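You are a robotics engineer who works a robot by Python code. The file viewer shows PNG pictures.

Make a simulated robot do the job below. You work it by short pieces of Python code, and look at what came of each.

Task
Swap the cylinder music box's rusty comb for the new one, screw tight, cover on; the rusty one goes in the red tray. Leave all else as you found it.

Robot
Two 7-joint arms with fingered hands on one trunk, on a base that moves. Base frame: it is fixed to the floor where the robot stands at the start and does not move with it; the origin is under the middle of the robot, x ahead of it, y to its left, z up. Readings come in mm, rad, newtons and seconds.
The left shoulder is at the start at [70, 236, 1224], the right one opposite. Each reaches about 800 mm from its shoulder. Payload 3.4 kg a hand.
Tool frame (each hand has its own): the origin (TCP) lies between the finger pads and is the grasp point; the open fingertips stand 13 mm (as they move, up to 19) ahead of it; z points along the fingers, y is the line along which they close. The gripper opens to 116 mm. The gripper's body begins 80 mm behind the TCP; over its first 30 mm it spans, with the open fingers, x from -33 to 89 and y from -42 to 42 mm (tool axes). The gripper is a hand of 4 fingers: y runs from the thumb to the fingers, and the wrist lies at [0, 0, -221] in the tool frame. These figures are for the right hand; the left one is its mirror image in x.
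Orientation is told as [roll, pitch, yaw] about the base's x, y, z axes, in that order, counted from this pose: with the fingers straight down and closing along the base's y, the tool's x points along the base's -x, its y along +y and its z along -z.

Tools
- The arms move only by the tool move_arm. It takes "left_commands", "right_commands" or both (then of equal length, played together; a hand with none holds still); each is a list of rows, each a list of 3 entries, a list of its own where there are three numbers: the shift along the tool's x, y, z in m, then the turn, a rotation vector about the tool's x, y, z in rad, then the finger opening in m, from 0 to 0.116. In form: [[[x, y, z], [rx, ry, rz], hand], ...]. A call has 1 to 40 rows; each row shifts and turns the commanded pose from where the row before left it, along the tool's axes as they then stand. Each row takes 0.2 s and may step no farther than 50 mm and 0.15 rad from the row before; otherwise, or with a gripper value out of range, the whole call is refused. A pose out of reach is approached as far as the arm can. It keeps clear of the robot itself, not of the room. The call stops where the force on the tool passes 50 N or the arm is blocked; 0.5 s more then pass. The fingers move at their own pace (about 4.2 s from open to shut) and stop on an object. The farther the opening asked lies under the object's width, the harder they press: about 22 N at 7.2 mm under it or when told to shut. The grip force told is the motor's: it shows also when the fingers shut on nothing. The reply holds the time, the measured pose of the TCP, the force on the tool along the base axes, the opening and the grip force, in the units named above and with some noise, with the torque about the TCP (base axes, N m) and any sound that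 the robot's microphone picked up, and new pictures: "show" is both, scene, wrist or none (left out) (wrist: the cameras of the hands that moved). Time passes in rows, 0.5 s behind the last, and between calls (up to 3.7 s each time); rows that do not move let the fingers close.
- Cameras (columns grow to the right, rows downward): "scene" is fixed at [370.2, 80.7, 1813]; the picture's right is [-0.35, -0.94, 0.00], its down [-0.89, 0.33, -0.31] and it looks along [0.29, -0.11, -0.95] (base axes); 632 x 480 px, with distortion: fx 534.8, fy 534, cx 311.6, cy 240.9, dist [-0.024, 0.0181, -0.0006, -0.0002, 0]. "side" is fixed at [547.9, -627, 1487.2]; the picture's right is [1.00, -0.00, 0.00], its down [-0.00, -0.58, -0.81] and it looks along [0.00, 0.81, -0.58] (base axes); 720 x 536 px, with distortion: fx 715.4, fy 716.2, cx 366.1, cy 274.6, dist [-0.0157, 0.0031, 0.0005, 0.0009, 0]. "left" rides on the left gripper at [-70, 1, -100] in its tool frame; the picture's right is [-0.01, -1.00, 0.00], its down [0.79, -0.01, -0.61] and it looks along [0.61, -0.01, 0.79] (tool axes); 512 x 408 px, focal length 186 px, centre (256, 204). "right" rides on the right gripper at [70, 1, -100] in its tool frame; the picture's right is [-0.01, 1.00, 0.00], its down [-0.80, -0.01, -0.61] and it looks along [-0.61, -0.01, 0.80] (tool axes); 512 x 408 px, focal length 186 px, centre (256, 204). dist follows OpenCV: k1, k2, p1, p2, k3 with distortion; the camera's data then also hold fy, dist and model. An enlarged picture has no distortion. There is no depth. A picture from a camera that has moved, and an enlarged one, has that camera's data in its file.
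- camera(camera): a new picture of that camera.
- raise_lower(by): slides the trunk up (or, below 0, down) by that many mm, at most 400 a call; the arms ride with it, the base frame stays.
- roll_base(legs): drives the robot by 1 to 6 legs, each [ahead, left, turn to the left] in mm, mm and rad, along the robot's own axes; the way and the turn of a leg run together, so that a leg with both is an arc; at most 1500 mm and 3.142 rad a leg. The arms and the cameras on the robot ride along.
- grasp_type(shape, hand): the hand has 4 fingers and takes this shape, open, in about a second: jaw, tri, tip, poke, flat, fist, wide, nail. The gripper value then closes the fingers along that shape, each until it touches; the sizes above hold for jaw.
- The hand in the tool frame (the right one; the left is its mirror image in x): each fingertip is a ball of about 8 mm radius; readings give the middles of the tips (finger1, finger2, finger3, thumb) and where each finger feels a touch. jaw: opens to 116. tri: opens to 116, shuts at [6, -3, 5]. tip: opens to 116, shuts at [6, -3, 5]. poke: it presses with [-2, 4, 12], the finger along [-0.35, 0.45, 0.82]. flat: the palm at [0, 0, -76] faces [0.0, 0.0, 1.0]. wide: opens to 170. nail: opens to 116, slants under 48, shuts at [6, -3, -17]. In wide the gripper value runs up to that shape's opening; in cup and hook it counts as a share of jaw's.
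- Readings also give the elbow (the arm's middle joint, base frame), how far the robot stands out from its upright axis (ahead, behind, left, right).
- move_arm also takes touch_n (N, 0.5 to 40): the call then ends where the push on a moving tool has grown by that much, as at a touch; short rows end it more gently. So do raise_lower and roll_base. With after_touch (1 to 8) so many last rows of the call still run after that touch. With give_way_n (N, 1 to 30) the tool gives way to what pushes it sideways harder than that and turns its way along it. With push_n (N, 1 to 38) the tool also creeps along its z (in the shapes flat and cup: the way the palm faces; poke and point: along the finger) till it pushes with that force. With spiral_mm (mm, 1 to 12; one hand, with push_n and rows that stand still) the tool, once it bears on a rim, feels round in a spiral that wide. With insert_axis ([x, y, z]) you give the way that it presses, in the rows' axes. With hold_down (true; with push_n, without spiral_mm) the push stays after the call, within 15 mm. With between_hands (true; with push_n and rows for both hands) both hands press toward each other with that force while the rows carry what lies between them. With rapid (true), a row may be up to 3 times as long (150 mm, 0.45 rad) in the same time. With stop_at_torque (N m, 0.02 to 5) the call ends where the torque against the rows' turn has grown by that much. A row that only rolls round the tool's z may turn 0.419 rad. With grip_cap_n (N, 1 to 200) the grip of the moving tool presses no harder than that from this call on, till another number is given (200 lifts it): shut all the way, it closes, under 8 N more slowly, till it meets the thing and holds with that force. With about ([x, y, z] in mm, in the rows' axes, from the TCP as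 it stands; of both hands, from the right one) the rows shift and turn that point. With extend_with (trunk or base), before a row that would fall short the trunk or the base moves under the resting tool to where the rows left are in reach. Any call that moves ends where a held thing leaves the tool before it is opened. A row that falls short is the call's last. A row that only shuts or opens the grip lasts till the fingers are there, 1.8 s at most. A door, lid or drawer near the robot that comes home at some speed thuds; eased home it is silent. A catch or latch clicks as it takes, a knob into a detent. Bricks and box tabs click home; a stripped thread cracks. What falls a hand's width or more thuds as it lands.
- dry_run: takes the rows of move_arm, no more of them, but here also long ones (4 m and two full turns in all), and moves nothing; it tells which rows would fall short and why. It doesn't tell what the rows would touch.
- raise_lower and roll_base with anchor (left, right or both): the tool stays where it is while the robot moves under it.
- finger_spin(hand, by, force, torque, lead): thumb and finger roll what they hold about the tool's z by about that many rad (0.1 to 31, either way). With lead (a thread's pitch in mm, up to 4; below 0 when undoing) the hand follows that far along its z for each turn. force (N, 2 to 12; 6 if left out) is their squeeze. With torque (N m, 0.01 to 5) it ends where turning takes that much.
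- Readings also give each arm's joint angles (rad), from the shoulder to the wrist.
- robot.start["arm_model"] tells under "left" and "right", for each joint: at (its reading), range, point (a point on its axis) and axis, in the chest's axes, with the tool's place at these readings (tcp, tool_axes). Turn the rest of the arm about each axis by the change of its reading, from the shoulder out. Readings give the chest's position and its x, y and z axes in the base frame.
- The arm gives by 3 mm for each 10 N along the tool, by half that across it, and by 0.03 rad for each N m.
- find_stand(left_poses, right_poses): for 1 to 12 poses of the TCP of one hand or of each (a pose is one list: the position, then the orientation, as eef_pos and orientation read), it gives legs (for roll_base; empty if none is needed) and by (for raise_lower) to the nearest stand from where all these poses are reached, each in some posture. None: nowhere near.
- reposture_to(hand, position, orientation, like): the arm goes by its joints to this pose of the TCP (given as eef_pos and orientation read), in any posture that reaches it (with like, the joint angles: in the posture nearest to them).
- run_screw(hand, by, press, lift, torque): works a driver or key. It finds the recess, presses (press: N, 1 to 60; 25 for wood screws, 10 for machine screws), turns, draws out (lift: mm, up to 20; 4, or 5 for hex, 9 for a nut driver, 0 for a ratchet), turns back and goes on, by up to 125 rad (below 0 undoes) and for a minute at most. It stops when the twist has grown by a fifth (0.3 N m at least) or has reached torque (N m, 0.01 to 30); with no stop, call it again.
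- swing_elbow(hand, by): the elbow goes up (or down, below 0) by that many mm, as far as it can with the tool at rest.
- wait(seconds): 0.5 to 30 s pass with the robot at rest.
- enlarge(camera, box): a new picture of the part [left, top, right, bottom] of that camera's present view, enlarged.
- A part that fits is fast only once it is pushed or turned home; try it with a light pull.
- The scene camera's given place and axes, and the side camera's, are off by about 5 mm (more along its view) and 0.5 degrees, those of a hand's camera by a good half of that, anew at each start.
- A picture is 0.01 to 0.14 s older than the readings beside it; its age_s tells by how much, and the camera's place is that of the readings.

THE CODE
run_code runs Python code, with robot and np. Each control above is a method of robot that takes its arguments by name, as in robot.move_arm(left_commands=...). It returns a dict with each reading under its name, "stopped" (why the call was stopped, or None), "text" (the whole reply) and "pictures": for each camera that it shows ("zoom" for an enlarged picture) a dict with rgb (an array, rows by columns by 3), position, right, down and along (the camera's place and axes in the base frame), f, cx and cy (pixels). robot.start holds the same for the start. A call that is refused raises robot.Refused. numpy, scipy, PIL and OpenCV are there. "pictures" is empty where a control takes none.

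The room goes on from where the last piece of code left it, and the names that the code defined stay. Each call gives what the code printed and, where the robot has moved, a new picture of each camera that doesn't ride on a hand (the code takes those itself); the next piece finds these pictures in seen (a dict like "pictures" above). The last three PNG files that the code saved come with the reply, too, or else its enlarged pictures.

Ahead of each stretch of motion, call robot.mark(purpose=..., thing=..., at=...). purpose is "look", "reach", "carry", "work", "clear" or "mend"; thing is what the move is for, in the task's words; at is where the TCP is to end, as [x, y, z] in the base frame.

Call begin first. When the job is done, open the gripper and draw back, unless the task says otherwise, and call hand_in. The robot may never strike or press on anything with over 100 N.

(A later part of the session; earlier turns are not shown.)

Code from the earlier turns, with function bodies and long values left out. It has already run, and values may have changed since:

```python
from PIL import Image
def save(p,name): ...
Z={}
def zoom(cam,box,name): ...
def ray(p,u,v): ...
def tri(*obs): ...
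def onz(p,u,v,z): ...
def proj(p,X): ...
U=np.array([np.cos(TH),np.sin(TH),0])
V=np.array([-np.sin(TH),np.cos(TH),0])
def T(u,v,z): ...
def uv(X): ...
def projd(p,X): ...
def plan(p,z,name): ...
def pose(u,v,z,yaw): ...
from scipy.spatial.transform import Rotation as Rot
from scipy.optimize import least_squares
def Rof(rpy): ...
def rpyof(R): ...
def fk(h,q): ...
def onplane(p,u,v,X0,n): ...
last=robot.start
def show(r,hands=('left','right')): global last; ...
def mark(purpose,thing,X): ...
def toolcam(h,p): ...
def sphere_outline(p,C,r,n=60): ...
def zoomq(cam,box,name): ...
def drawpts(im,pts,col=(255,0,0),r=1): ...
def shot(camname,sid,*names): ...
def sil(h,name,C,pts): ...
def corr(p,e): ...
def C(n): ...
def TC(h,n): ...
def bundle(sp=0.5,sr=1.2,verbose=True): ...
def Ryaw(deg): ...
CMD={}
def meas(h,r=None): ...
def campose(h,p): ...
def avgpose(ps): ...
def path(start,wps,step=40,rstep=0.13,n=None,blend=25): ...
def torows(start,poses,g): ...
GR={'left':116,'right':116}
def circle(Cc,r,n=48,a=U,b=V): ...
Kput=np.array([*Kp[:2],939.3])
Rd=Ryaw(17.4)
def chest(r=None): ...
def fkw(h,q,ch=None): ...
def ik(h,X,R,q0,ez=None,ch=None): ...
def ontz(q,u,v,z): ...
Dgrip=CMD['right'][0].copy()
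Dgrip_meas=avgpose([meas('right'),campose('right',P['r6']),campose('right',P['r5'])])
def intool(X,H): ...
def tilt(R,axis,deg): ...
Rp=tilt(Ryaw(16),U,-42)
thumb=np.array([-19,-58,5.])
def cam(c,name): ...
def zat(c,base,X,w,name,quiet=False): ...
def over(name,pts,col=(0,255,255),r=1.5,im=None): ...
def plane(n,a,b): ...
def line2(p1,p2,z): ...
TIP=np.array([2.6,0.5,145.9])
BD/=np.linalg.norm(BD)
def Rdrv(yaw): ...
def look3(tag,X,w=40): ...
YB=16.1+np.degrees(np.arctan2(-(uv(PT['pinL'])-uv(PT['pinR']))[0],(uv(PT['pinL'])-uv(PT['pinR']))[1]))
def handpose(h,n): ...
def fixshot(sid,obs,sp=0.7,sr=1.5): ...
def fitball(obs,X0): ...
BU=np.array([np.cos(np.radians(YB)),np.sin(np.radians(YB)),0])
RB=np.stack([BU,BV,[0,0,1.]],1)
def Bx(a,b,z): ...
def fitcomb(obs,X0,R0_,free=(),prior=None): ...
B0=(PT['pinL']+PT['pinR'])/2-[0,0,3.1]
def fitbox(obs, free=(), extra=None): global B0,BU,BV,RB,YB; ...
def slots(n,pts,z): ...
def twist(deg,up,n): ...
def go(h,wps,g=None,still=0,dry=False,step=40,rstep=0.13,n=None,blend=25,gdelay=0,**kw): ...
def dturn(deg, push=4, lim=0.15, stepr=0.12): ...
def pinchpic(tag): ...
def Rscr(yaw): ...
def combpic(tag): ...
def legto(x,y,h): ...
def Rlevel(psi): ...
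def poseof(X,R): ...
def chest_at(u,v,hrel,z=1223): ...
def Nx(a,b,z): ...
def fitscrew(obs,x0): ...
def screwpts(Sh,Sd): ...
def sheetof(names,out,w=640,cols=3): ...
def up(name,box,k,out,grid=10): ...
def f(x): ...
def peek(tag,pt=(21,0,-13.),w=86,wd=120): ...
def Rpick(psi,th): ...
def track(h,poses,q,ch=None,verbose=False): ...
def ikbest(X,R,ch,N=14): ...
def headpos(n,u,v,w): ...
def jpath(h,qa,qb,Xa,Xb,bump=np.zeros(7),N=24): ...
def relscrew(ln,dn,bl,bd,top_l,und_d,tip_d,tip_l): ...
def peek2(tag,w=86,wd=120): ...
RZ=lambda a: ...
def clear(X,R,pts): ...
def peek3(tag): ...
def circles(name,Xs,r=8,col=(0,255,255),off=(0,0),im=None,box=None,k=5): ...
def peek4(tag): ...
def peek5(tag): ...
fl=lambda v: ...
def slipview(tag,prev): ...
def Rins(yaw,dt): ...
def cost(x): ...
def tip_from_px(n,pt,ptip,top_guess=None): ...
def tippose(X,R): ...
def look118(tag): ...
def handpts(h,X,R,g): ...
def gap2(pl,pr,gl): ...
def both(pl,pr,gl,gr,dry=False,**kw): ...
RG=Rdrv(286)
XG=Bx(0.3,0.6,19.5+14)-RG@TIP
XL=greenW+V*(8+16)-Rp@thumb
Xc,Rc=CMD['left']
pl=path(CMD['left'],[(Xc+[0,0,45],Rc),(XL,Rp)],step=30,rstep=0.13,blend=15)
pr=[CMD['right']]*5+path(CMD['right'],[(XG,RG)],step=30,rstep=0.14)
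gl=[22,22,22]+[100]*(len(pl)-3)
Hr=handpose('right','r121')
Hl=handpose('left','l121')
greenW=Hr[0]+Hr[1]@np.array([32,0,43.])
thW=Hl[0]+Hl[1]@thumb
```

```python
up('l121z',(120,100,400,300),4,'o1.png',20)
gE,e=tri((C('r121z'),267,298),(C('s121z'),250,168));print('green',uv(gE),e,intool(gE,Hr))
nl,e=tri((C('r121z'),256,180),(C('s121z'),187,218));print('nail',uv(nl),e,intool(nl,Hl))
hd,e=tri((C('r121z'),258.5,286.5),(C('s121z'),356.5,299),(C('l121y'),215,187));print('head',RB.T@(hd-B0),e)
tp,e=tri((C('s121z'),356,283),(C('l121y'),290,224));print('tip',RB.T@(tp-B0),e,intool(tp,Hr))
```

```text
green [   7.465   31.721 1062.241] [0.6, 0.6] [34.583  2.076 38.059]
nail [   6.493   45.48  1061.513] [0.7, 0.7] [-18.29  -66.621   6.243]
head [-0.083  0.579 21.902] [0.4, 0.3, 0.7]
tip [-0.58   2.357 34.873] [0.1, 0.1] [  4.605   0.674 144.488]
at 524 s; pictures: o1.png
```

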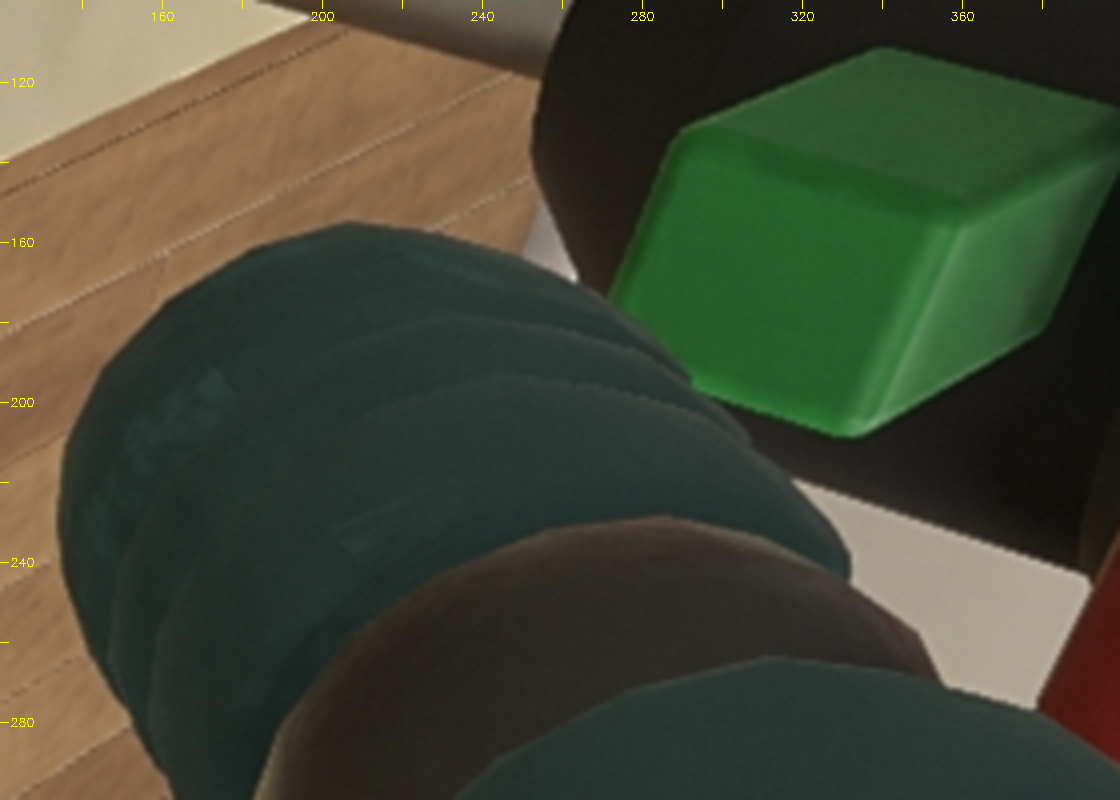

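```python
gE,e=tri((C('r121z'),267,298),(C('s121z'),250,168),(C('l121z'),312,170));print('green',uv(gE),e,intool(gE,Hr))
Xc,Rc=CMD['left']
d_=uv(thW)[1]-uv(gE)[1]+3;print(d_)
Xn=Xc-V*d_+U*0.7+[0,0,1.0]
mark('work','direction bar of the electric driver',Xn)
r=go('left',[(Xn,Rc)],g=100,step=5,touch_n=6)
print([l for l in r['text'].split('\n') if 'sound' in l or 'click' in l])
zat('left','l121',(greenW+thW)/2,100,'l122z');zat('right','r121',(greenW+thW)/2,90,'r122z')
```

```text
green [   8.127   30.701 1058.903] [0.8, 0.7, 0.4] [33.604  2.752 41.407]
25.033505969528797
t 525.8 stopped None
left uvz [ -11.599   74.124 1022.3  ] {'eef_pos': [589.9, -29.6, 1022.3], 'orientation': [-0.732, -0.002, 0.288], 'ft_force': [-1.5, 1.7, 0.3], 'torque': [-0.11, -0.07, 0.0], 'gripper_width': 100.2, 'grasp_force': 0.0, 'joint angles': [0.949, 0.567, -1.009, 1.963, -1.566, 1.325, -0.635], 'elbow': [295.2, 258.1, 1093.4]}
{'left_touch': [None, None, None, [-14.8, -62.4, 11.7]], 'right_touch': [[18.3, 22.0, 4.5], [-18.5, 18.4, 4.4], [-15.5, -21.9, 3.8], [18.4, -20.0, 3.0]], "left joints allow a turn about the tool's z of": [2.269, -3.665], 'heard': 'click'}
rows 7 err uvz [-0.029 -0.367 -1.031] rot [ 1.229 -0.508  8.301] tips [[-18.6, 57.8, 5.0], [19.7, 57.4, 5.4], [19.0, -58.6, 5.0], [-17.1, -56.2, 5.6]]
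['heard: click']
at 526 s; pictures: scene, side, l122z.png, r122z.png
```

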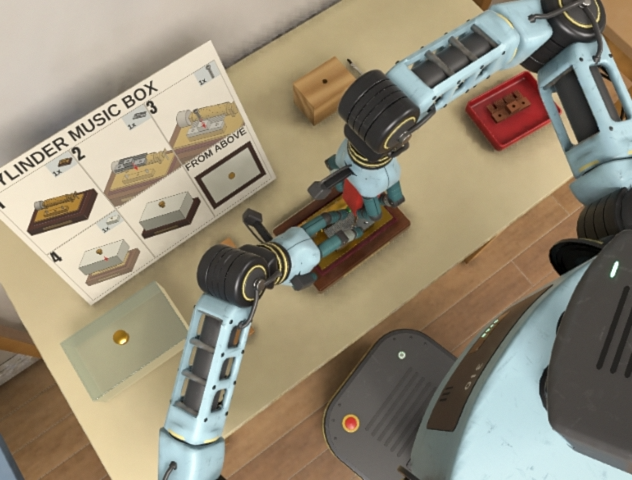

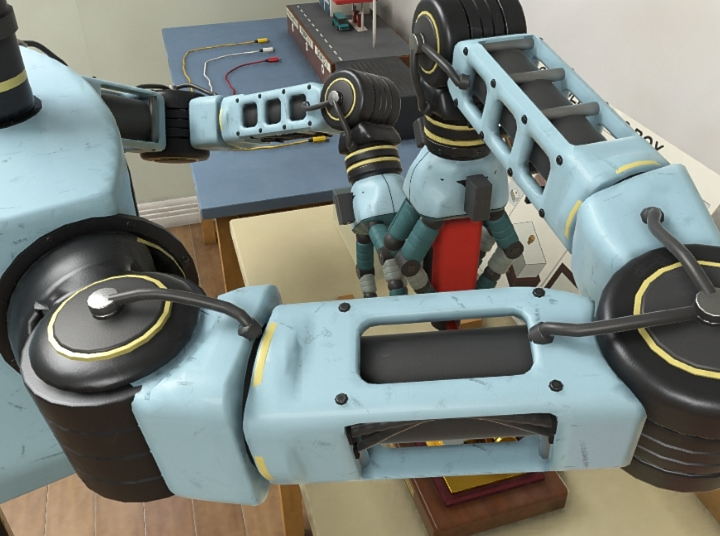

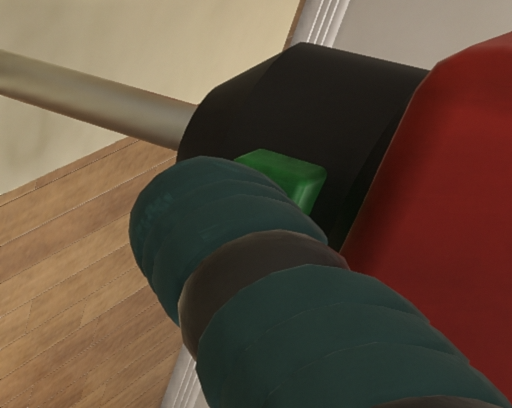

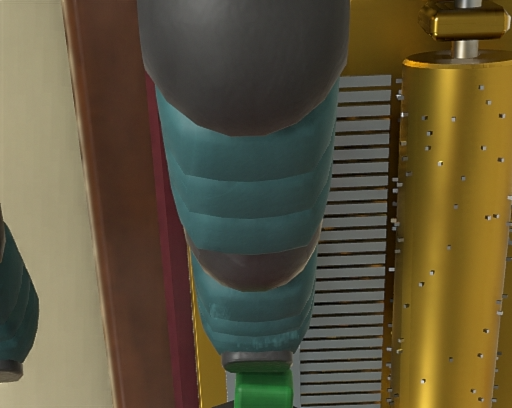

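```python
up('l121',(100,0,320,180),6,'o1.png',10)
for z_ in (880,885,890):
    print(z_,[np.round(RB.T@(onz(C('l121'),*q_,z_)-B0)) for q_ in ((168,165),(304,12),(188,146),(151,11),(190,139),(165,23))])
```

```text
880 [array([-44., 105., -41.]), array([ 102., -116.,  -41.]), array([-28.,  77., -41.]), array([ 83.,  82., -41.]), array([-21.,  73., -41.]), array([ 77.,  73., -41.])]
885 [array([-41., 107., -36.]), array([ 101., -109.,  -36.]), array([-26.,  79., -36.]), array([ 83.,  84., -36.]), array([-19.,  75., -36.]), array([ 77.,  75., -36.])]
890 [array([-39., 108., -31.]), array([ 100., -103.,  -31.]), array([-24.,  81., -31.]), array([ 82.,  86., -31.]), array([-18.,  77., -31.]), array([ 76.,  77., -31.])]
at 526 s; pictures: o1.png
```

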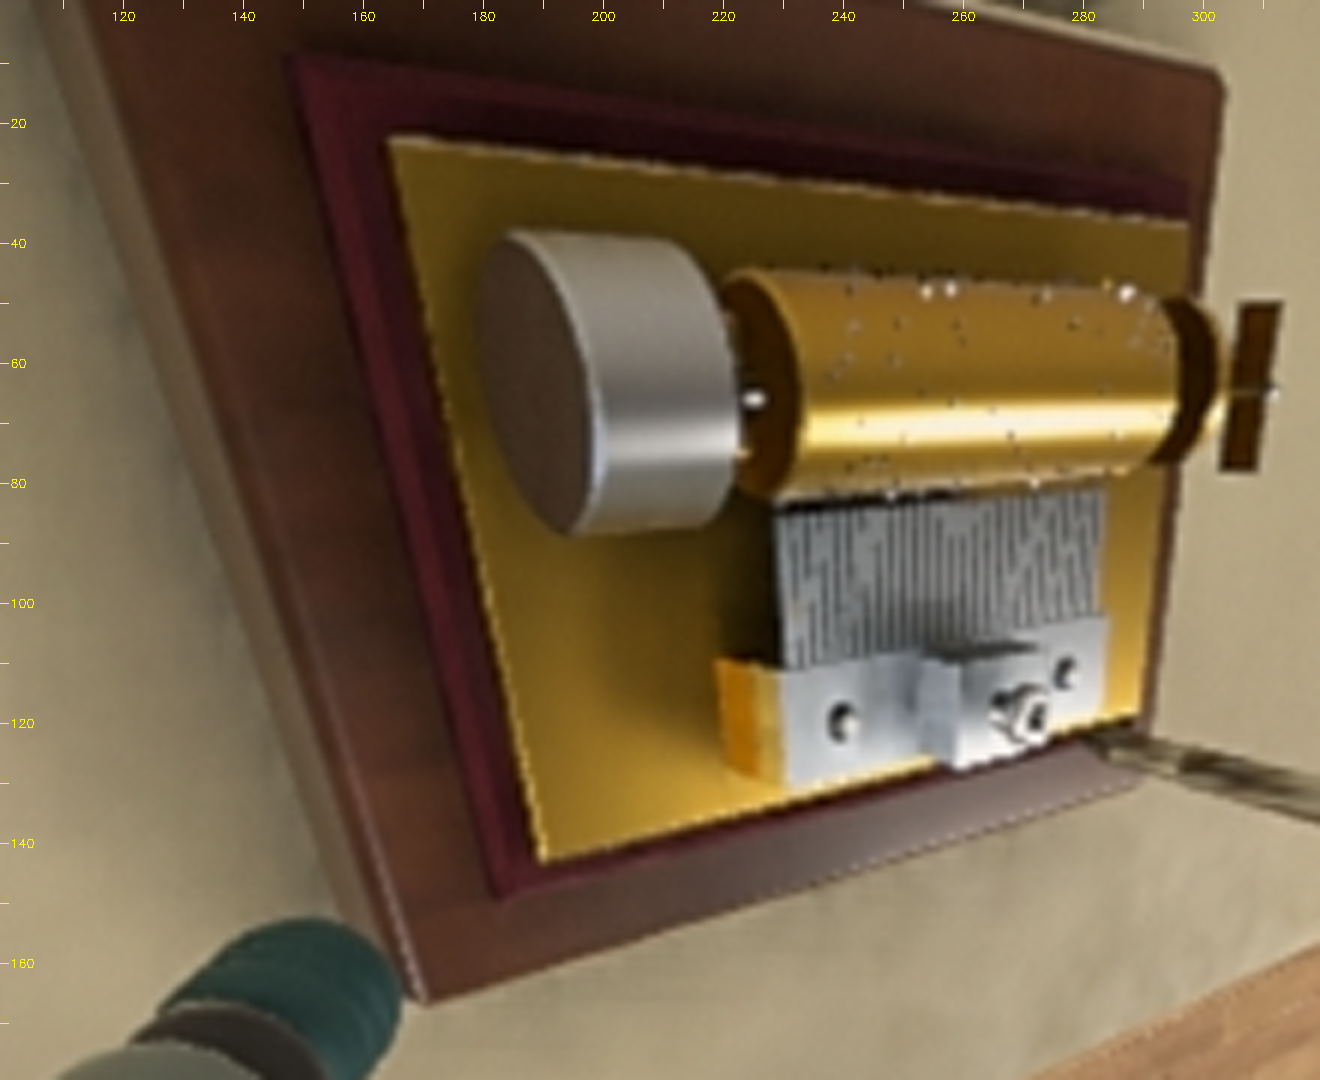

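```python
hd2,e=tri((C('s121z'),356.5,299),(C('l121y'),215,187));print('tip-head',RB.T@(tp-hd2))
RS=tilt(Ryaw(YB),BU,-18);PADS=np.array([0,-23.5,5.])
XS=Bx(5,99.5,885.5-B0[2]+9.5+8)-RS@PADS;print(uv(XS))
Xc,Rc=CMD['left']
pl=path(CMD['left'],[(Xc+V*40+[0,0,-5],Rc),(XS+[0,0,45]+V*6,RS),(XS,RS)],step=16,rstep=0.13,blend=18)
XR=CMD['right'][0]+(hd2+[0,0,5.5]-tp)
pr=[CMD['right']]*4+path(CMD['right'],[(XR,RG)],n=6)
gl=[100]+[31]*(len(pl)-1)
if both(pl,pr,gl,0,dry=True):
    mark('reach','music box (steady its base)',XS)
    r=both(pl,pr,gl,0)
    cam('left','l123');shot('left','l123','l123')
    zat('left','l123',Bx(0,0,22),50,'l123z');zat('scene','S0',Bx(0,0,22),50,'s123z')
```

```text
tip-head [-0.68   1.979 13.122]
[  8.583 121.697 900.493]
gaps [-2, 32, 47, 54, 54, 54, 57, 52, 52, 57, 62, 65]
12 every row is in reach
left fingertips at the last pose, as now bent (base frame): [[597.0, 79.0, 877.0], [561.0, 66.0, 877.0], [595.0, -38.0, 913.0], [629.0, -26.0, 912.0]]
right fingertips at the last pose, as now bent (base frame): [[650.0, -74.0, 1089.0], [658.0, -111.0, 1090.0], [610.0, -125.0, 1090.0], [600.0, -87.0, 1090.0]]
t 528.6 stopped None
left uvz [  8.408 122.888 900.9  ] {'eef_pos': [595.6, 22.8, 900.9], 'orientation': [-0.312, -0.002, 0.304], 'ft_force': [0.0, 0.2, 0.8], 'torque': [-0.04, 0.0, -0.02], 'gripper_width': 29.9, 'grasp_force': 0.1, 'joint angles': [0.995, 0.492, -1.267, 1.789, -1.883, 1.424, -0.623], 'elbow': [314.1, 247.4, 1096.3]}
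right uvz [   7.872   -4.458 1093.6  ] {'eef_pos': [630.4, -99.7, 1093.6], 'orientation': [0.0, -0.009, -1.295], 'ft_force': [0.0, -0.3, -3.5], 'torque': [-0.03, 0.0, 0.02], 'gripper_width': 38.0, 'grasp_force': 22.5, 'joint angles': [1.674, 0.75, -1.372, 2.093, -1.37, 1.773, -1.504], 'elbow': [699.5, -387.1, 1249.9]}
{'right_touch': [[17.6, 22.2, 4.2], [-17.8, 18.8, 4.3], [-14.4, -22.5, 4.2], [19.4, -19.8, 3.1]], "left joints allow a turn about the tool's z of": [2.443, -4.014], "right joints allow a turn about the tool's z of": [4.538, -1.396]}
left err [-0.175  1.191  0.407] [ 2.658 -1.264  1.193]
right err [0.36  0.109 0.52 ] [ 0.408 -5.082 -3.434]
at 529 s; pictures: scene, side, l123.png, l123z.png, s123z.png
```

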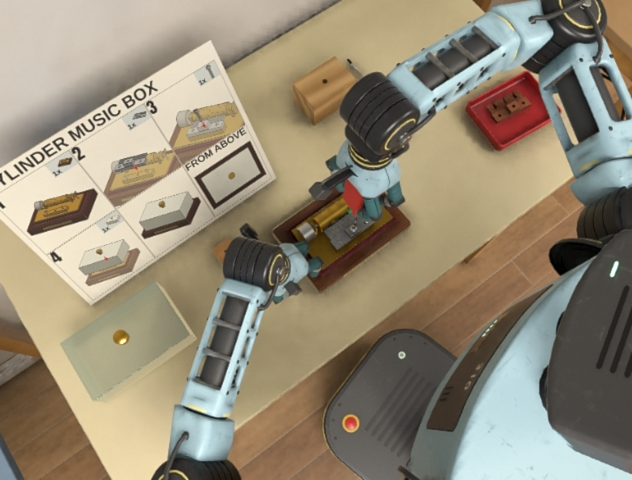

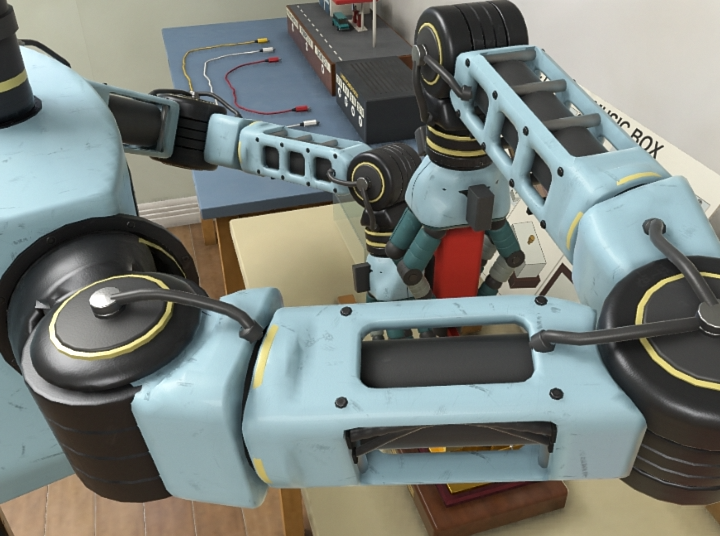

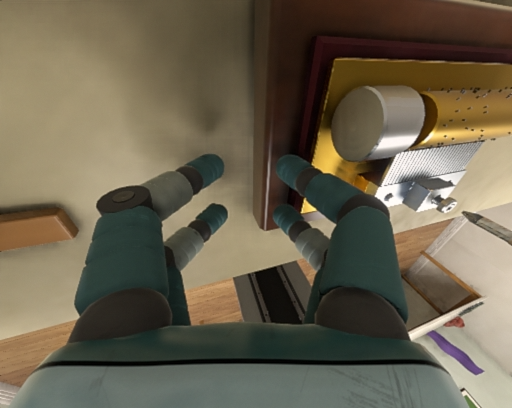

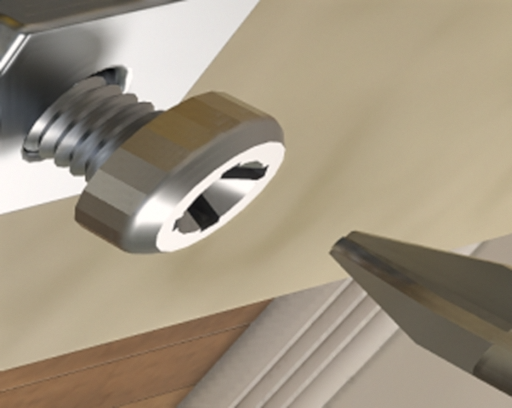

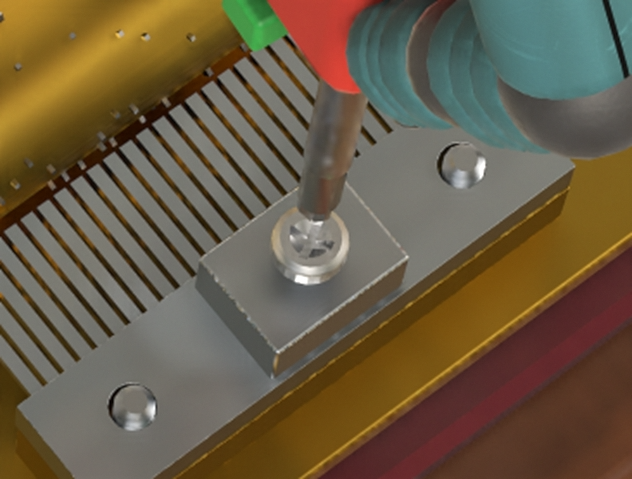

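```python
Xc,Rc=CMD['left']
mark('work','music box (steady its base)',Xc+[0,0,-9])
r=go('left',[(Xc+[0,0,-6],Rc)],g=31,n=2,still=4,push_n=9,hold_down=True)
print(r['text'][:300])
cam('left','l124');shot('left','l124','l124')
zat('left','l124',Bx(0,0,22),56,'l124z');zat('scene','S0',Bx(0,0,25),24,'s124z')
```

```text
t 530.4 stopped None
left uvz [  7.978 121.035 895.4  ] {'eef_pos': [595.7, 20.9, 895.4], 'orientation': [-0.322, -0.007, 0.308], 'ft_force': [-1.0, 1.6, 8.1], 'torque': [-0.19, -0.15, 0.04], 'gripper_width': 30.5, 'grasp_force': 0.1, 'joint angles': [0.983, 0.492, -1.272, 1.778, -1.892, 1.401, -0.634], 'elbow': [314.0, 245.2, 1090.5]}
{'left_mean force': [-0.62, 1.58, 10.87], 'left_still pressing with': 9, 'left_touch': [None, None, [21.2, -25.2, 14.8], [-17.4, -24.9, 14.3]], 'right_mean force': [0.1, -0.27, -2.91], 'right_touch': [[17.9, 22.1, 4.5], [-17.9, 18.8, 4.2], [-14.7, -22.2, 4.9], [19.0, -20.1, 3.0]], "left joints allow a turn about the tool's z of": [2.443, -4.189]}
rows 6 err uvz [-0.605 -0.663  0.907] rot [-5.373 -9.034  5.164] tips [[-19.0, 22.9, 5.5], [19.3, 24.2, 5.7], [19.4, -24.5, 5.3], [-18.6, -22.7, 5.0]]
t: 530.4
left_eef_pos: [595.7, 20.9, 895.4]
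left_orientation: [-0.322, -0.007, 0.308]
left_ft_force: [-1.0, 1.6, 8.1]
left_mean force: [-0.62, 1.58, 10.87]
left_still pressing with: 9
left_torque: [-0.19, -0.15, 0.04]
left_gripper_width: 30.5
left_grasp_force: 0.1
left_shape: jaw
left_fingertips: [[
at 530 s; pictures: scene, side, l124.png, l124z.png, s124z.png
```

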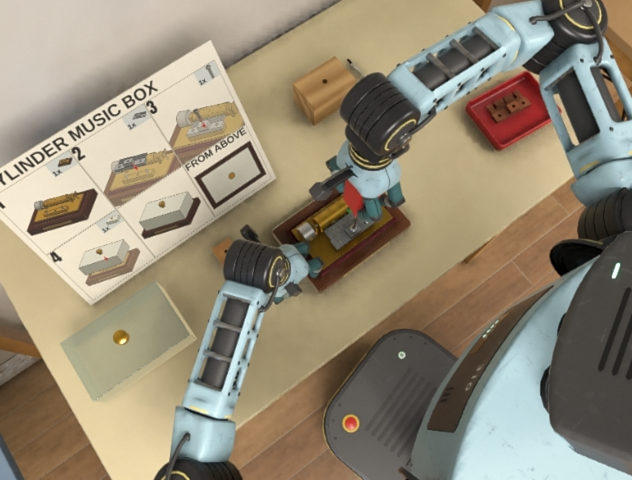

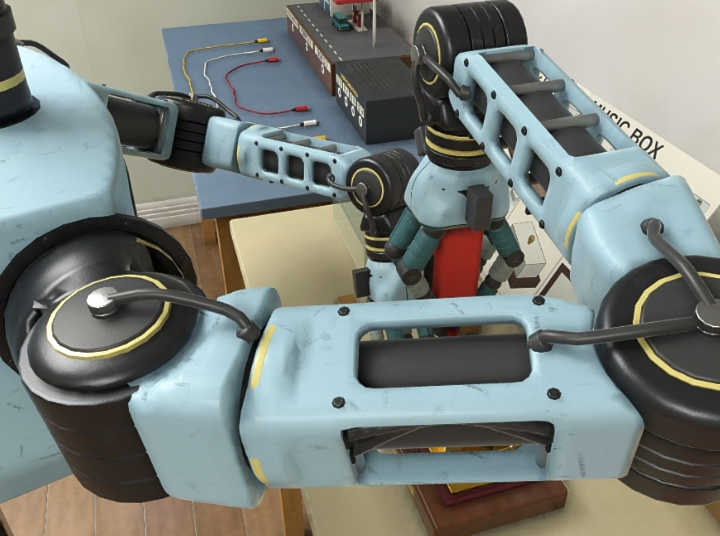

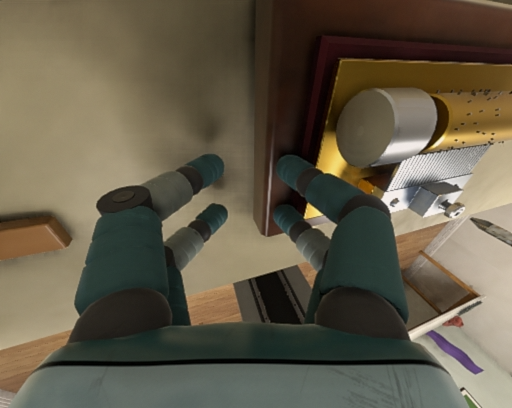

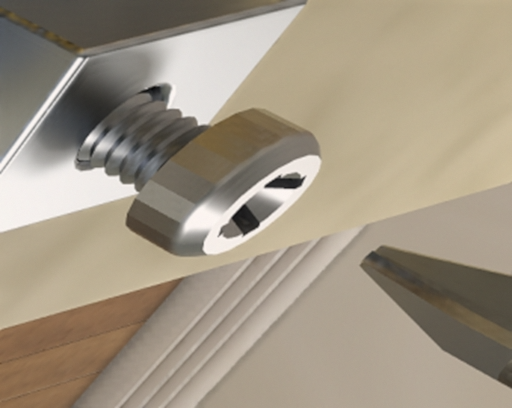

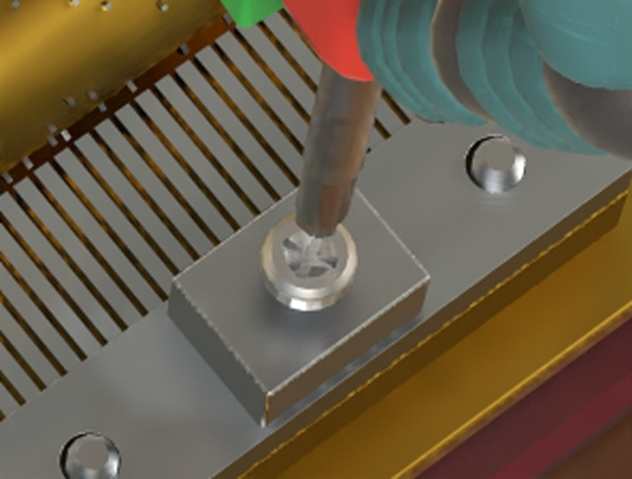

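```python
hd,e=tri((C('s124z'),309,259),(C('l124z'),261.5,205));print('head',RB.T@(hd-B0),e)
for q_ in ((316,236),(317,230)):
    tp,e=tri((C('s124z'),*q_),(C('l124z'),371,256));print('tip-head',RB.T@(tp-hd),e)
hl_,e=tri((C('s124z'),300,290),(C('l124z'),125,128));print('hole',RB.T@(hl_-B0),e,RB.T@(hd-hl_))
print(projd(C('l124z'),np.array([hd+[0,0,k] for k in (-8.7,0,5,10)])),projd(C('s124z'),np.array([hd+[0,0,k] for k in (-8.7,0,5,20,60)])))
```

```text
head [-0.174  0.637 22.37 ] [0.5, 0.5]
tip-head [ 0.24  -0.597  5.992] [0.5, 0.5]
tip-head [ 0.423 -0.931  6.052] [0.1, 0.1]
hole [-0.12   1.039 13.417] [0.9, 0.9] [-0.054 -0.402  8.953]
[[117.922 136.196]
 [252.662 208.894]
 [337.151 254.479]
 [427.449 303.199]] [[302.618 280.305]
 [308.607 254.901]
 [312.097 240.097]
 [322.784 194.765]
 [352.978  66.688]]
at 530 s; pictures: none, as the robot has not moved
```

```python
mark('work','screw',meas('right')[0]+[0,0,-13])
r=robot.run_screw(hand='right',by=60,press=15,lift=4);show(r,['left','right'])
print([l for l in r['text'].split('\n') if not l.startswith(('left_','right_','chest','stands','robot x','trunk'))])
RUN1=r
cam('left','l125');shot('left','l125','l125')
zat('left','l125',Bx(0,0,20),56,'l125z');zat('scene','S0',Bx(0,0,20),50,'s125z')
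```

```text
t 553.7 stopped the twist has grown
left uvz [  8.155 120.567 895.6  ] {'eef_pos': [596.0, 20.5, 895.6], 'orientation': [-0.322, 0.001, 0.307], 'ft_force': [-0.7, 0.1, 9.2], 'torque': [-0.34, 0.09, -0.04], 'gripper_width': 31.8, 'grasp_force': 0.0, 'joint angles': [0.984, 0.489, -1.271, 1.775, -1.887, 1.407, -0.634], 'elbow': [310.8, 243.4, 1092.9]}
right uvz [   3.474   -0.586 1079.2  ] {'eef_pos': [625.1, -97.2, 1079.2], 'orientation': [0.012, -0.031, -1.251], 'ft_force': [1.6, 1.3, -4.0], 'torque': [0.02, 0.0, 0.29], 'gripper_width': 38.6, 'grasp_force': 21.7, 'joint angles': [1.649, 0.728, -1.393, 2.107, -1.415, 1.77, -1.52], 'elbow': [699.3, -381.0, 1246.8]}
{'left_still pressing with': 9, 'left_touch': [None, None, [19.2, -25.2, 14.0], None], 'right_touch': [[19.5, 21.8, 4.4], [-17.2, 20.9, 5.2], [-15.0, -22.0, 4.2], [18.8, -19.8, 3.0]], 'heard': 'click', 'turned': 0.0}
['t: 553.7', 'heard: click', 'turned: 0.0', 'stopped: the twist has grown']
at 554 s; pictures: scene, side, l125.png, l125z.png, s125z.png
```

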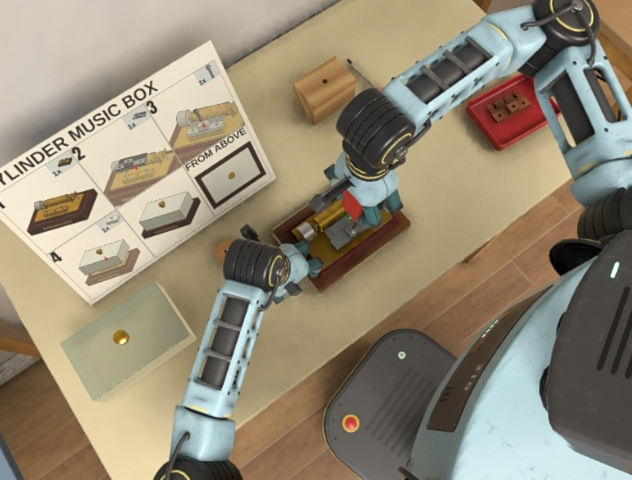

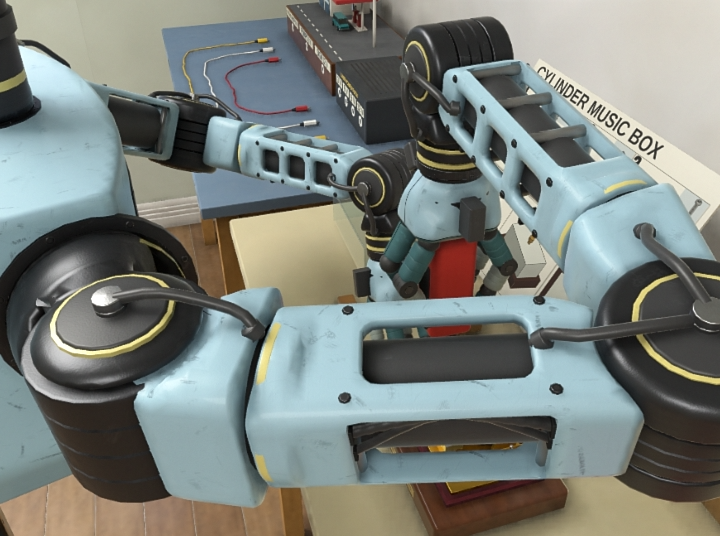

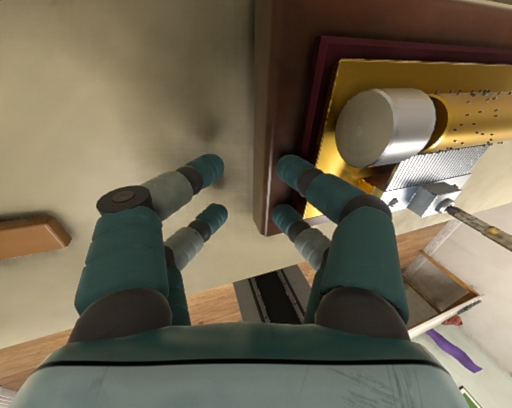

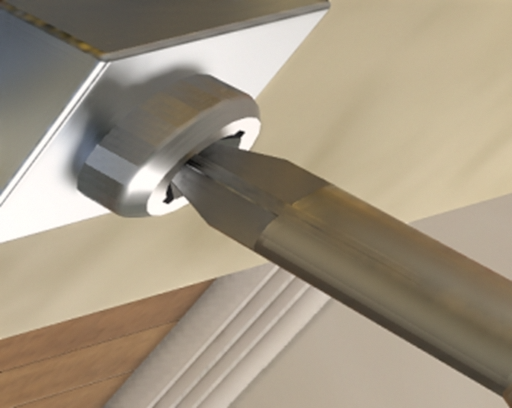

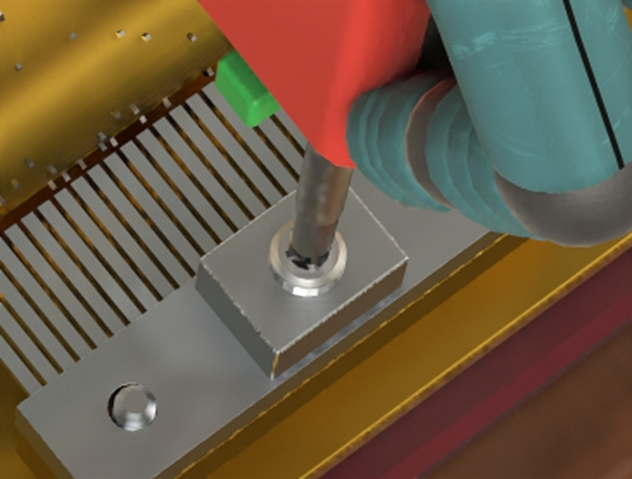

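```python
Image.fromarray(np.hstack([up('l124z',(40,30,340,270),3,None,20),up('l125z',(40,30,340,270),3,None,20)])).save('o1.png')
def headz(n,corner,top):
    c_=C(n);Xk=Bx(9,12,12);off_=np.array(corner)-projd(c_,Xk)
    s_=least_squares(lambda z_:projd(c_,Bx(0,0,z_[0]))+off_-top,[18.]);return s_.x,s_.fun
print(headz('l124z',(83,57),(261.5,205)),headz('l125z',(106,62),(204,166)))
r=robot.wait(seconds=0.5) if False else None
print([k for k in Z if k[0] in 'lds' and k[1:3].rstrip('zyx').isdigit() and int(''.join(ch_ for ch_ in k[1:4] if ch_.isdigit()))<16])
```

```text
(array([21.177]), array([-0.304,  0.566])) (array([15.939]), array([-0.63 ,  1.154]))
['l0', 'l1', 's7', 'l2', 'l3', 'l4', 'l5', 'l6', 'l7', 'l8', 'l9', 'l9z', 'l10', 'l10z', 'l11', 'l11s', 'l12', 'l12s', 's12', 'l13', 'l13s', 's13', 'l14', 'l14s', 's14', 'l15', 'l15s', 's15', 'l15t', 'd15', 'l15b', 'l15c', 's15b']
at 554 s; pictures: o1.png
```

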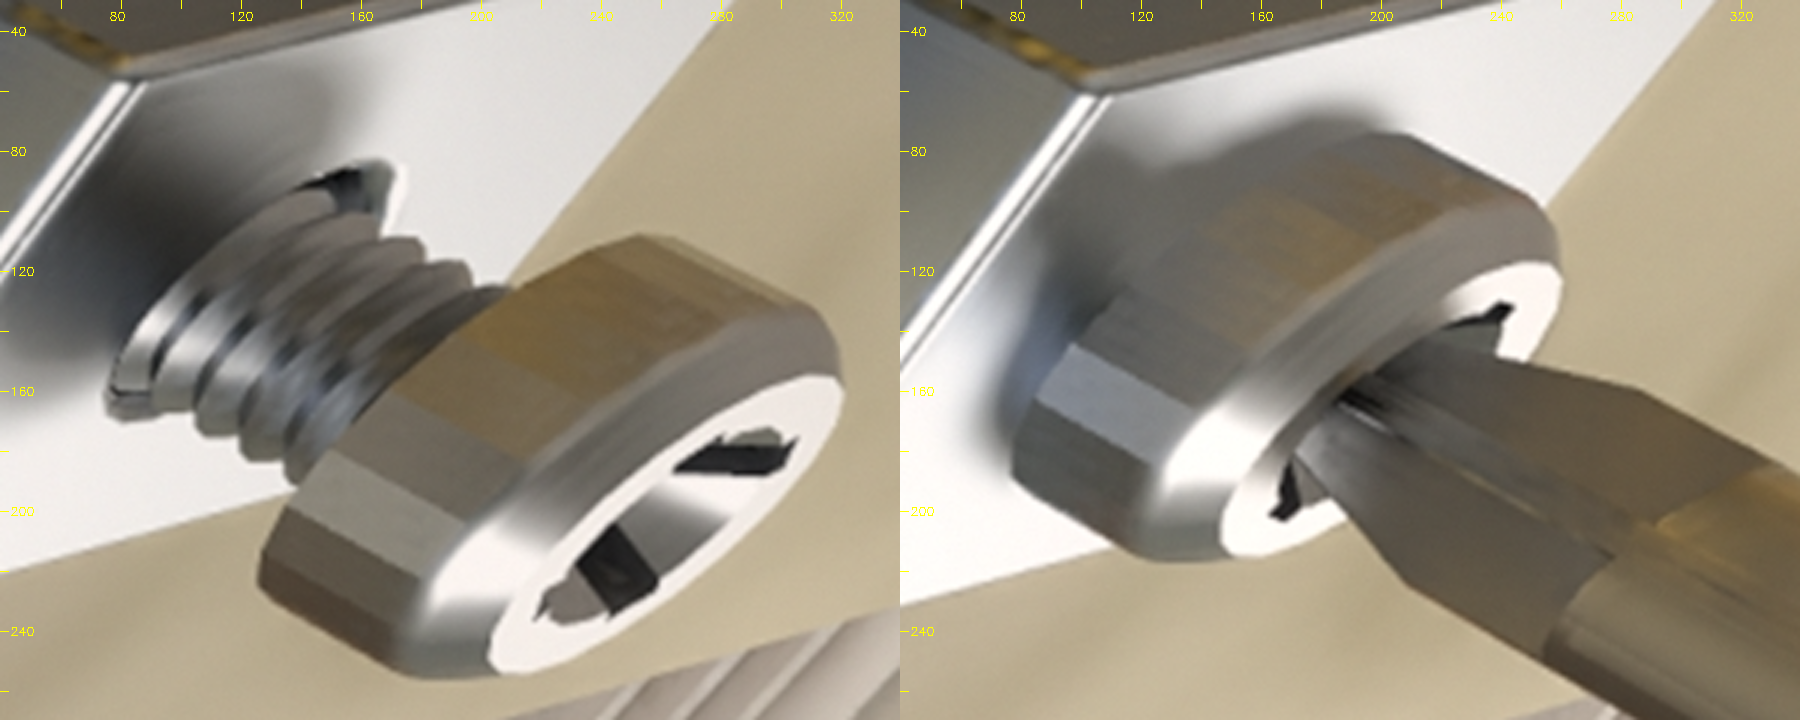

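```python
CMD['right']=meas('right');Xr,Rr=CMD['right']
print(uv(Dgrip),uv(Dgrip_meas[0]) if isinstance(Dgrip_meas,tuple) else uv(Dgrip_meas),rpyof(Rd),BD)
print(Dgrip_meas)
Rr1=RZ(2.0)@Rr
Dg0=Dgrip_meas[0] if isinstance(Dgrip_meas,tuple) else Dgrip_meas
up1=Xr-Rr[:,2]*12
wr=[(up1,Rr1),(Xr+[0,0,40],Rdrv(280)),(T(70,-70,1120),Rdrv(200)),(T(180,-125,1115),Rdrv(110)),(Dg0+[0,0,80],Rdrv(17.4))]
pr=path(CMD['right'],wr,step=30,rstep=0.142,blend=12);print(len(pr))
q_=np.array(last['right_joint angles']);print(track('right',pr,q_))
print(robot.dry_run(right_commands=torows(CMD['right'],pr[:40],0))['text'])
```

```text
[ 286.205 -145.264 1011.5  ] [ 285.934 -146.331 1011.487] [0.    0.    0.304] [0.008 0.005 1.   ]
(array([ 936.899, -158.898, 1011.487]), array([[-0.953, -0.303, -0.001],
       [-0.303,  0.953, -0.003],
       [ 0.001, -0.002, -1.   ]]))
35
(array([ 1.749,  0.601, -1.602,  0.822, -1.518,  1.717,  2.034]), np.float64(7.407052015264772e-05), np.float64(0.19229187561528294))
every row is in reach
right fingertips at the last pose, as now bent (base frame): [[911.0, -142.0, 1088.0], [948.0, -133.0, 1088.0], [963.0, -181.0, 1089.0], [926.0, -192.0, 1089.0]]
at 554 s; pictures: scene, side
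```

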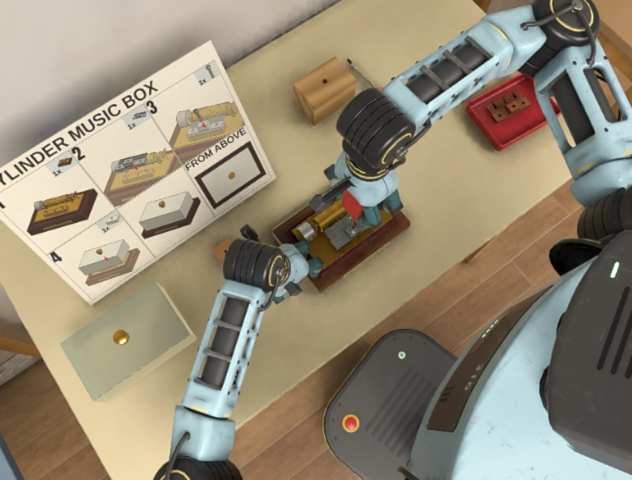

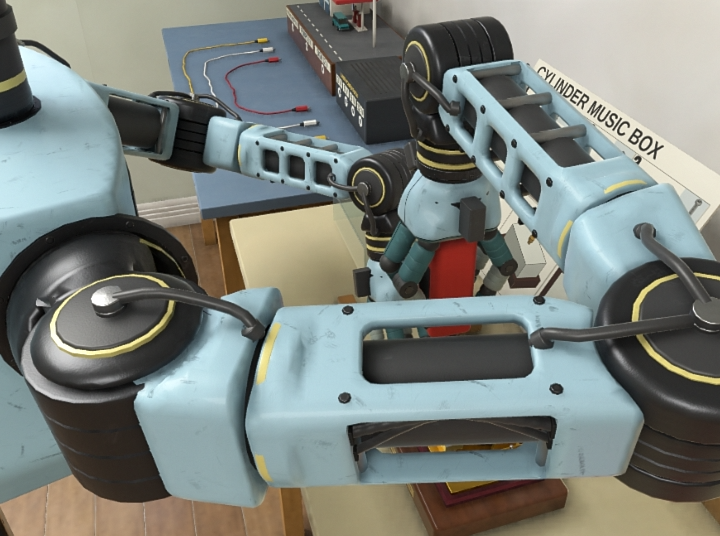

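```python
mark('clear','screw',up1)
r=go('right',[(Xr-Rr[:,2]*3,Rr1),(Xr-Rr[:,2]*16,Rr1)],g=0,step=5,rstep=0.03,blend=1,touch_n=12)
zat('left','l125',Bx(0,0,20),56,'l126z');zat('scene','S0',Bx(0,0,20),50,'s126z');zat('right','r121',(greenW+thW)/2,90,'r126z')
```

```text
t 555.3 stopped None
right uvz [   4.819   -0.975 1096.3  ] {'eef_pos': [626.5, -97.2, 1096.3], 'orientation': [0.009, -0.033, -1.226], 'ft_force': [-0.5, 1.2, -3.7], 'torque': [-0.02, 0.03, 0.02], 'gripper_width': 38.5, 'grasp_force': 22.1, 'joint angles': [1.674, 0.717, -1.365, 2.084, -1.379, 1.801, -1.552], 'elbow': [698.0, -376.7, 1252.7]}
{'left_still pressing with': 9, 'left_touch': [None, None, [19.7, -25.3, 14.2], [-16.7, -25.5, 14.1]], 'right_touch': [[19.0, 21.6, 4.3], [-16.8, 19.8, 4.7], [-15.2, -21.6, 4.1], [19.0, -20.5, 2.8]], "right joints allow a turn about the tool's z of": [4.538, -1.396]}
rows 6 err uvz [ 1.556 -0.876  1.109] rot [ -2.906   2.132 -10.003] tips [[19.6, 27.0, 3.9], [-19.1, 25.3, 4.0], [-19.4, -25.7, 3.6], [18.8, -25.0, 3.8]]
at 555 s; pictures: scene, side, l126z.png, s126z.png, r126z.png
```

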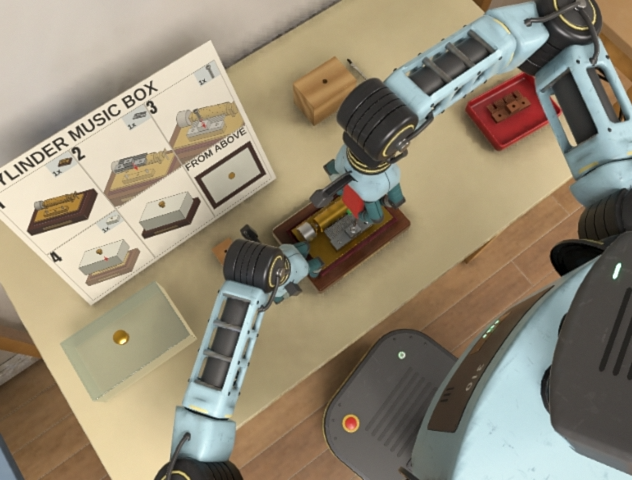

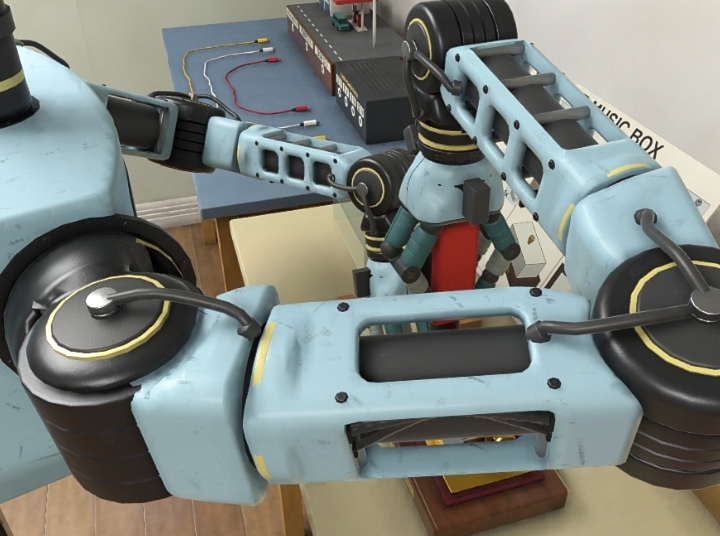

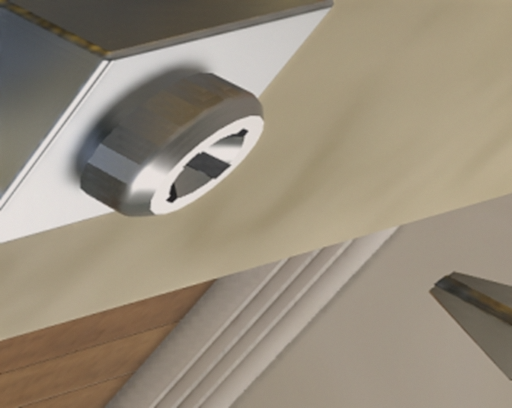

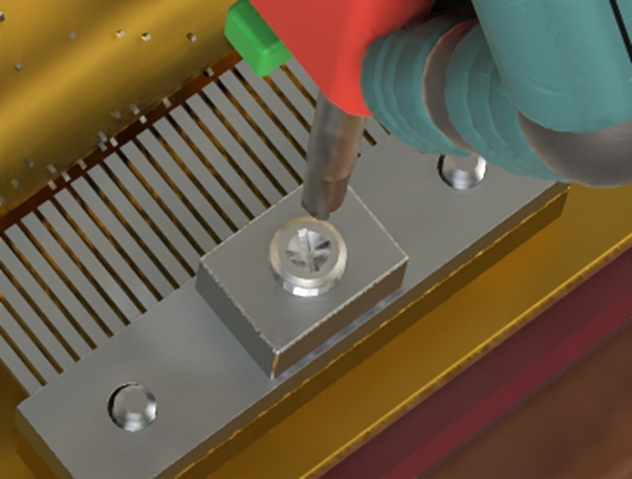

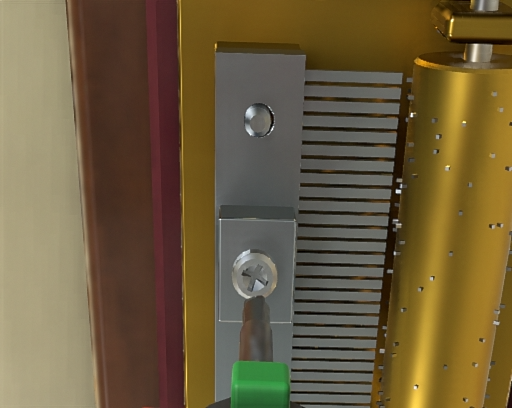

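```python
Hr=handpose('right','r126z')
tp,e=tri((C('r126z'),257,296),(C('l126z'),441,281));print(intool(tp,Hr),e)
o_,d_=ray(TC('right','r126z'),257,296);TIP2=o_+d_*(145-o_[2])/d_[2];print('tip in tool',TIP2)
CMD['left']=meas('left');Xl,Rl=CMD['left'];Xr,Rr=CMD['right']
HOLE=T(284.7,-144.8,929)
RD=Rdrv(17.4);XD=HOLE+[0,0,16]-RD@TIP2;print(uv(XD))
wr=[(Xr+[0,0,22],Rdrv(275)),(T(70,-70,1120),Rdrv(200)),(T(180,-125,1115),Rdrv(110)),(XD,RD)]
pr=path(CMD['right'],wr,step=30,rstep=0.142,blend=20)
RK=Rof([0,0,0.276]);XK=T(59.5,424.7,939.6)
pl=path(CMD['left'],[(Xl-Rl[:,2]*45,Rl),(T(30,270,985),RK),(XK+[0,0,42]-V*25,RK),(XK+[0,0,26],RK)],step=22,blend=20,n=24)
print(uv(Kput) if not isinstance(Kput,tuple) else uv(Kput[0]))
if both(pl,pr,31,0,dry=True):
    mark('carry','electric driver',XD+[0,0,-80])
    r=both(pl,pr,31,0)
    cam('right','r127');shot('right','r127','r127')
    zat('right','r127',HOLE+[0,0,8],60,'r127z');zat('scene','S0',HOLE+[0,0,8],50,'s127z');zat('side','D0',HOLE+[0,0,12],60,'d127z')
```

```text
[  4.108   1.418 144.393] [1.0, 1.0]
tip in tool [  4.493   0.533 145.   ]
[ 288.028 -144.532 1090.032]
[ 61.  425.  939.3]
gaps [65, 67, 72, 82, 98, 116, 133, 144, 158, 174, 191, 207, 221, 241, 264, 288, 313, 340, 360, 380, 400, 420, 436, 446, 453, 453, 452, 453, 456, 460, 466, 472, 475, 477, 479]
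35 every row is in reach
left fingertips at the last pose, as now bent (base frame): [[572.0, 354.0, 960.0], [535.0, 345.0, 960.0], [548.0, 299.0, 960.0], [585.0, 309.0, 959.0]]
right fingertips at the last pose, as now bent (base frame): [[913.0, -140.0, 1087.0], [950.0, -131.0, 1087.0], [964.0, -178.0, 1087.0], [928.0, -189.0, 1088.0]]
t 563.5 stopped None
left uvz [ 59.115 425.495 964.9  ] {'eef_pos': [560.4, 327.6, 964.9], 'orientation': [0.009, 0.002, 0.28], 'ft_force': [0.1, 0.1, 0.2], 'torque': [0.0, 0.0, 0.02], 'gripper_width': 30.3, 'grasp_force': 0.1, 'joint angles': [1.241, 0.84, -1.206, 1.464, -1.812, 1.66, -1.262], 'elbow': [254.2, 304.9, 1170.2]}
right uvz [ 287.911 -146.696 1090.8  ] {'eef_pos': [938.9, -158.7, 1090.8], 'orientation': [-0.01, -0.011, 0.298], 'ft_force': [-0.8, 0.2, -4.1], 'torque': [0.01, 0.0, 0.0], 'gripper_width': 38.5, 'grasp_force': 22.3, 'joint angles': [1.744, 0.613, -1.58, 0.848, -1.539, 1.724, 2.054], 'elbow': [699.4, -350.1, 1265.7]}
{'right_touch': [[18.8, 22.2, 3.8], [-15.9, 20.0, 4.8], [-15.2, -22.4, 4.3], [18.9, -20.9, 3.1]], "left joints allow a turn about the tool's z of": [1.745, -4.363], "right joints allow a turn about the tool's z of": [0.873, -5.061]}
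left err [-0.385  0.795 -0.7  ] [8.106 4.393 3.991]
right err [-0.117 -2.164  0.768] [-3.886 -4.347 -5.755]
Traceback (most recent call last):
  File "code213", line 16, in <module>
    zat('right','r127',HOLE+[0,0,8],60,'r127z');zat('scene','S0',HOLE+[0,0,8],50,'s127z');zat('side','D0',HOLE+[0,0,12],60,'d127z')
                                                                                          ~~~^^^^^^^^^^^^^^^^^^^^^^^^^^^^^^^^^^^^^^
  File "code35", line 8, in zat
    z=(zoomq if quiet else zoom)(c,b,name);shot(c,SHOT[base][1],name);return z
  File "code1", line 10, in zoom
    r=robot.enlarge(camera=cam,box=box)
Refused: 725 is not a number from 0 to 720
at 563 s; pictures: scene, side, r127.png, r127z.png, s127z.png
```

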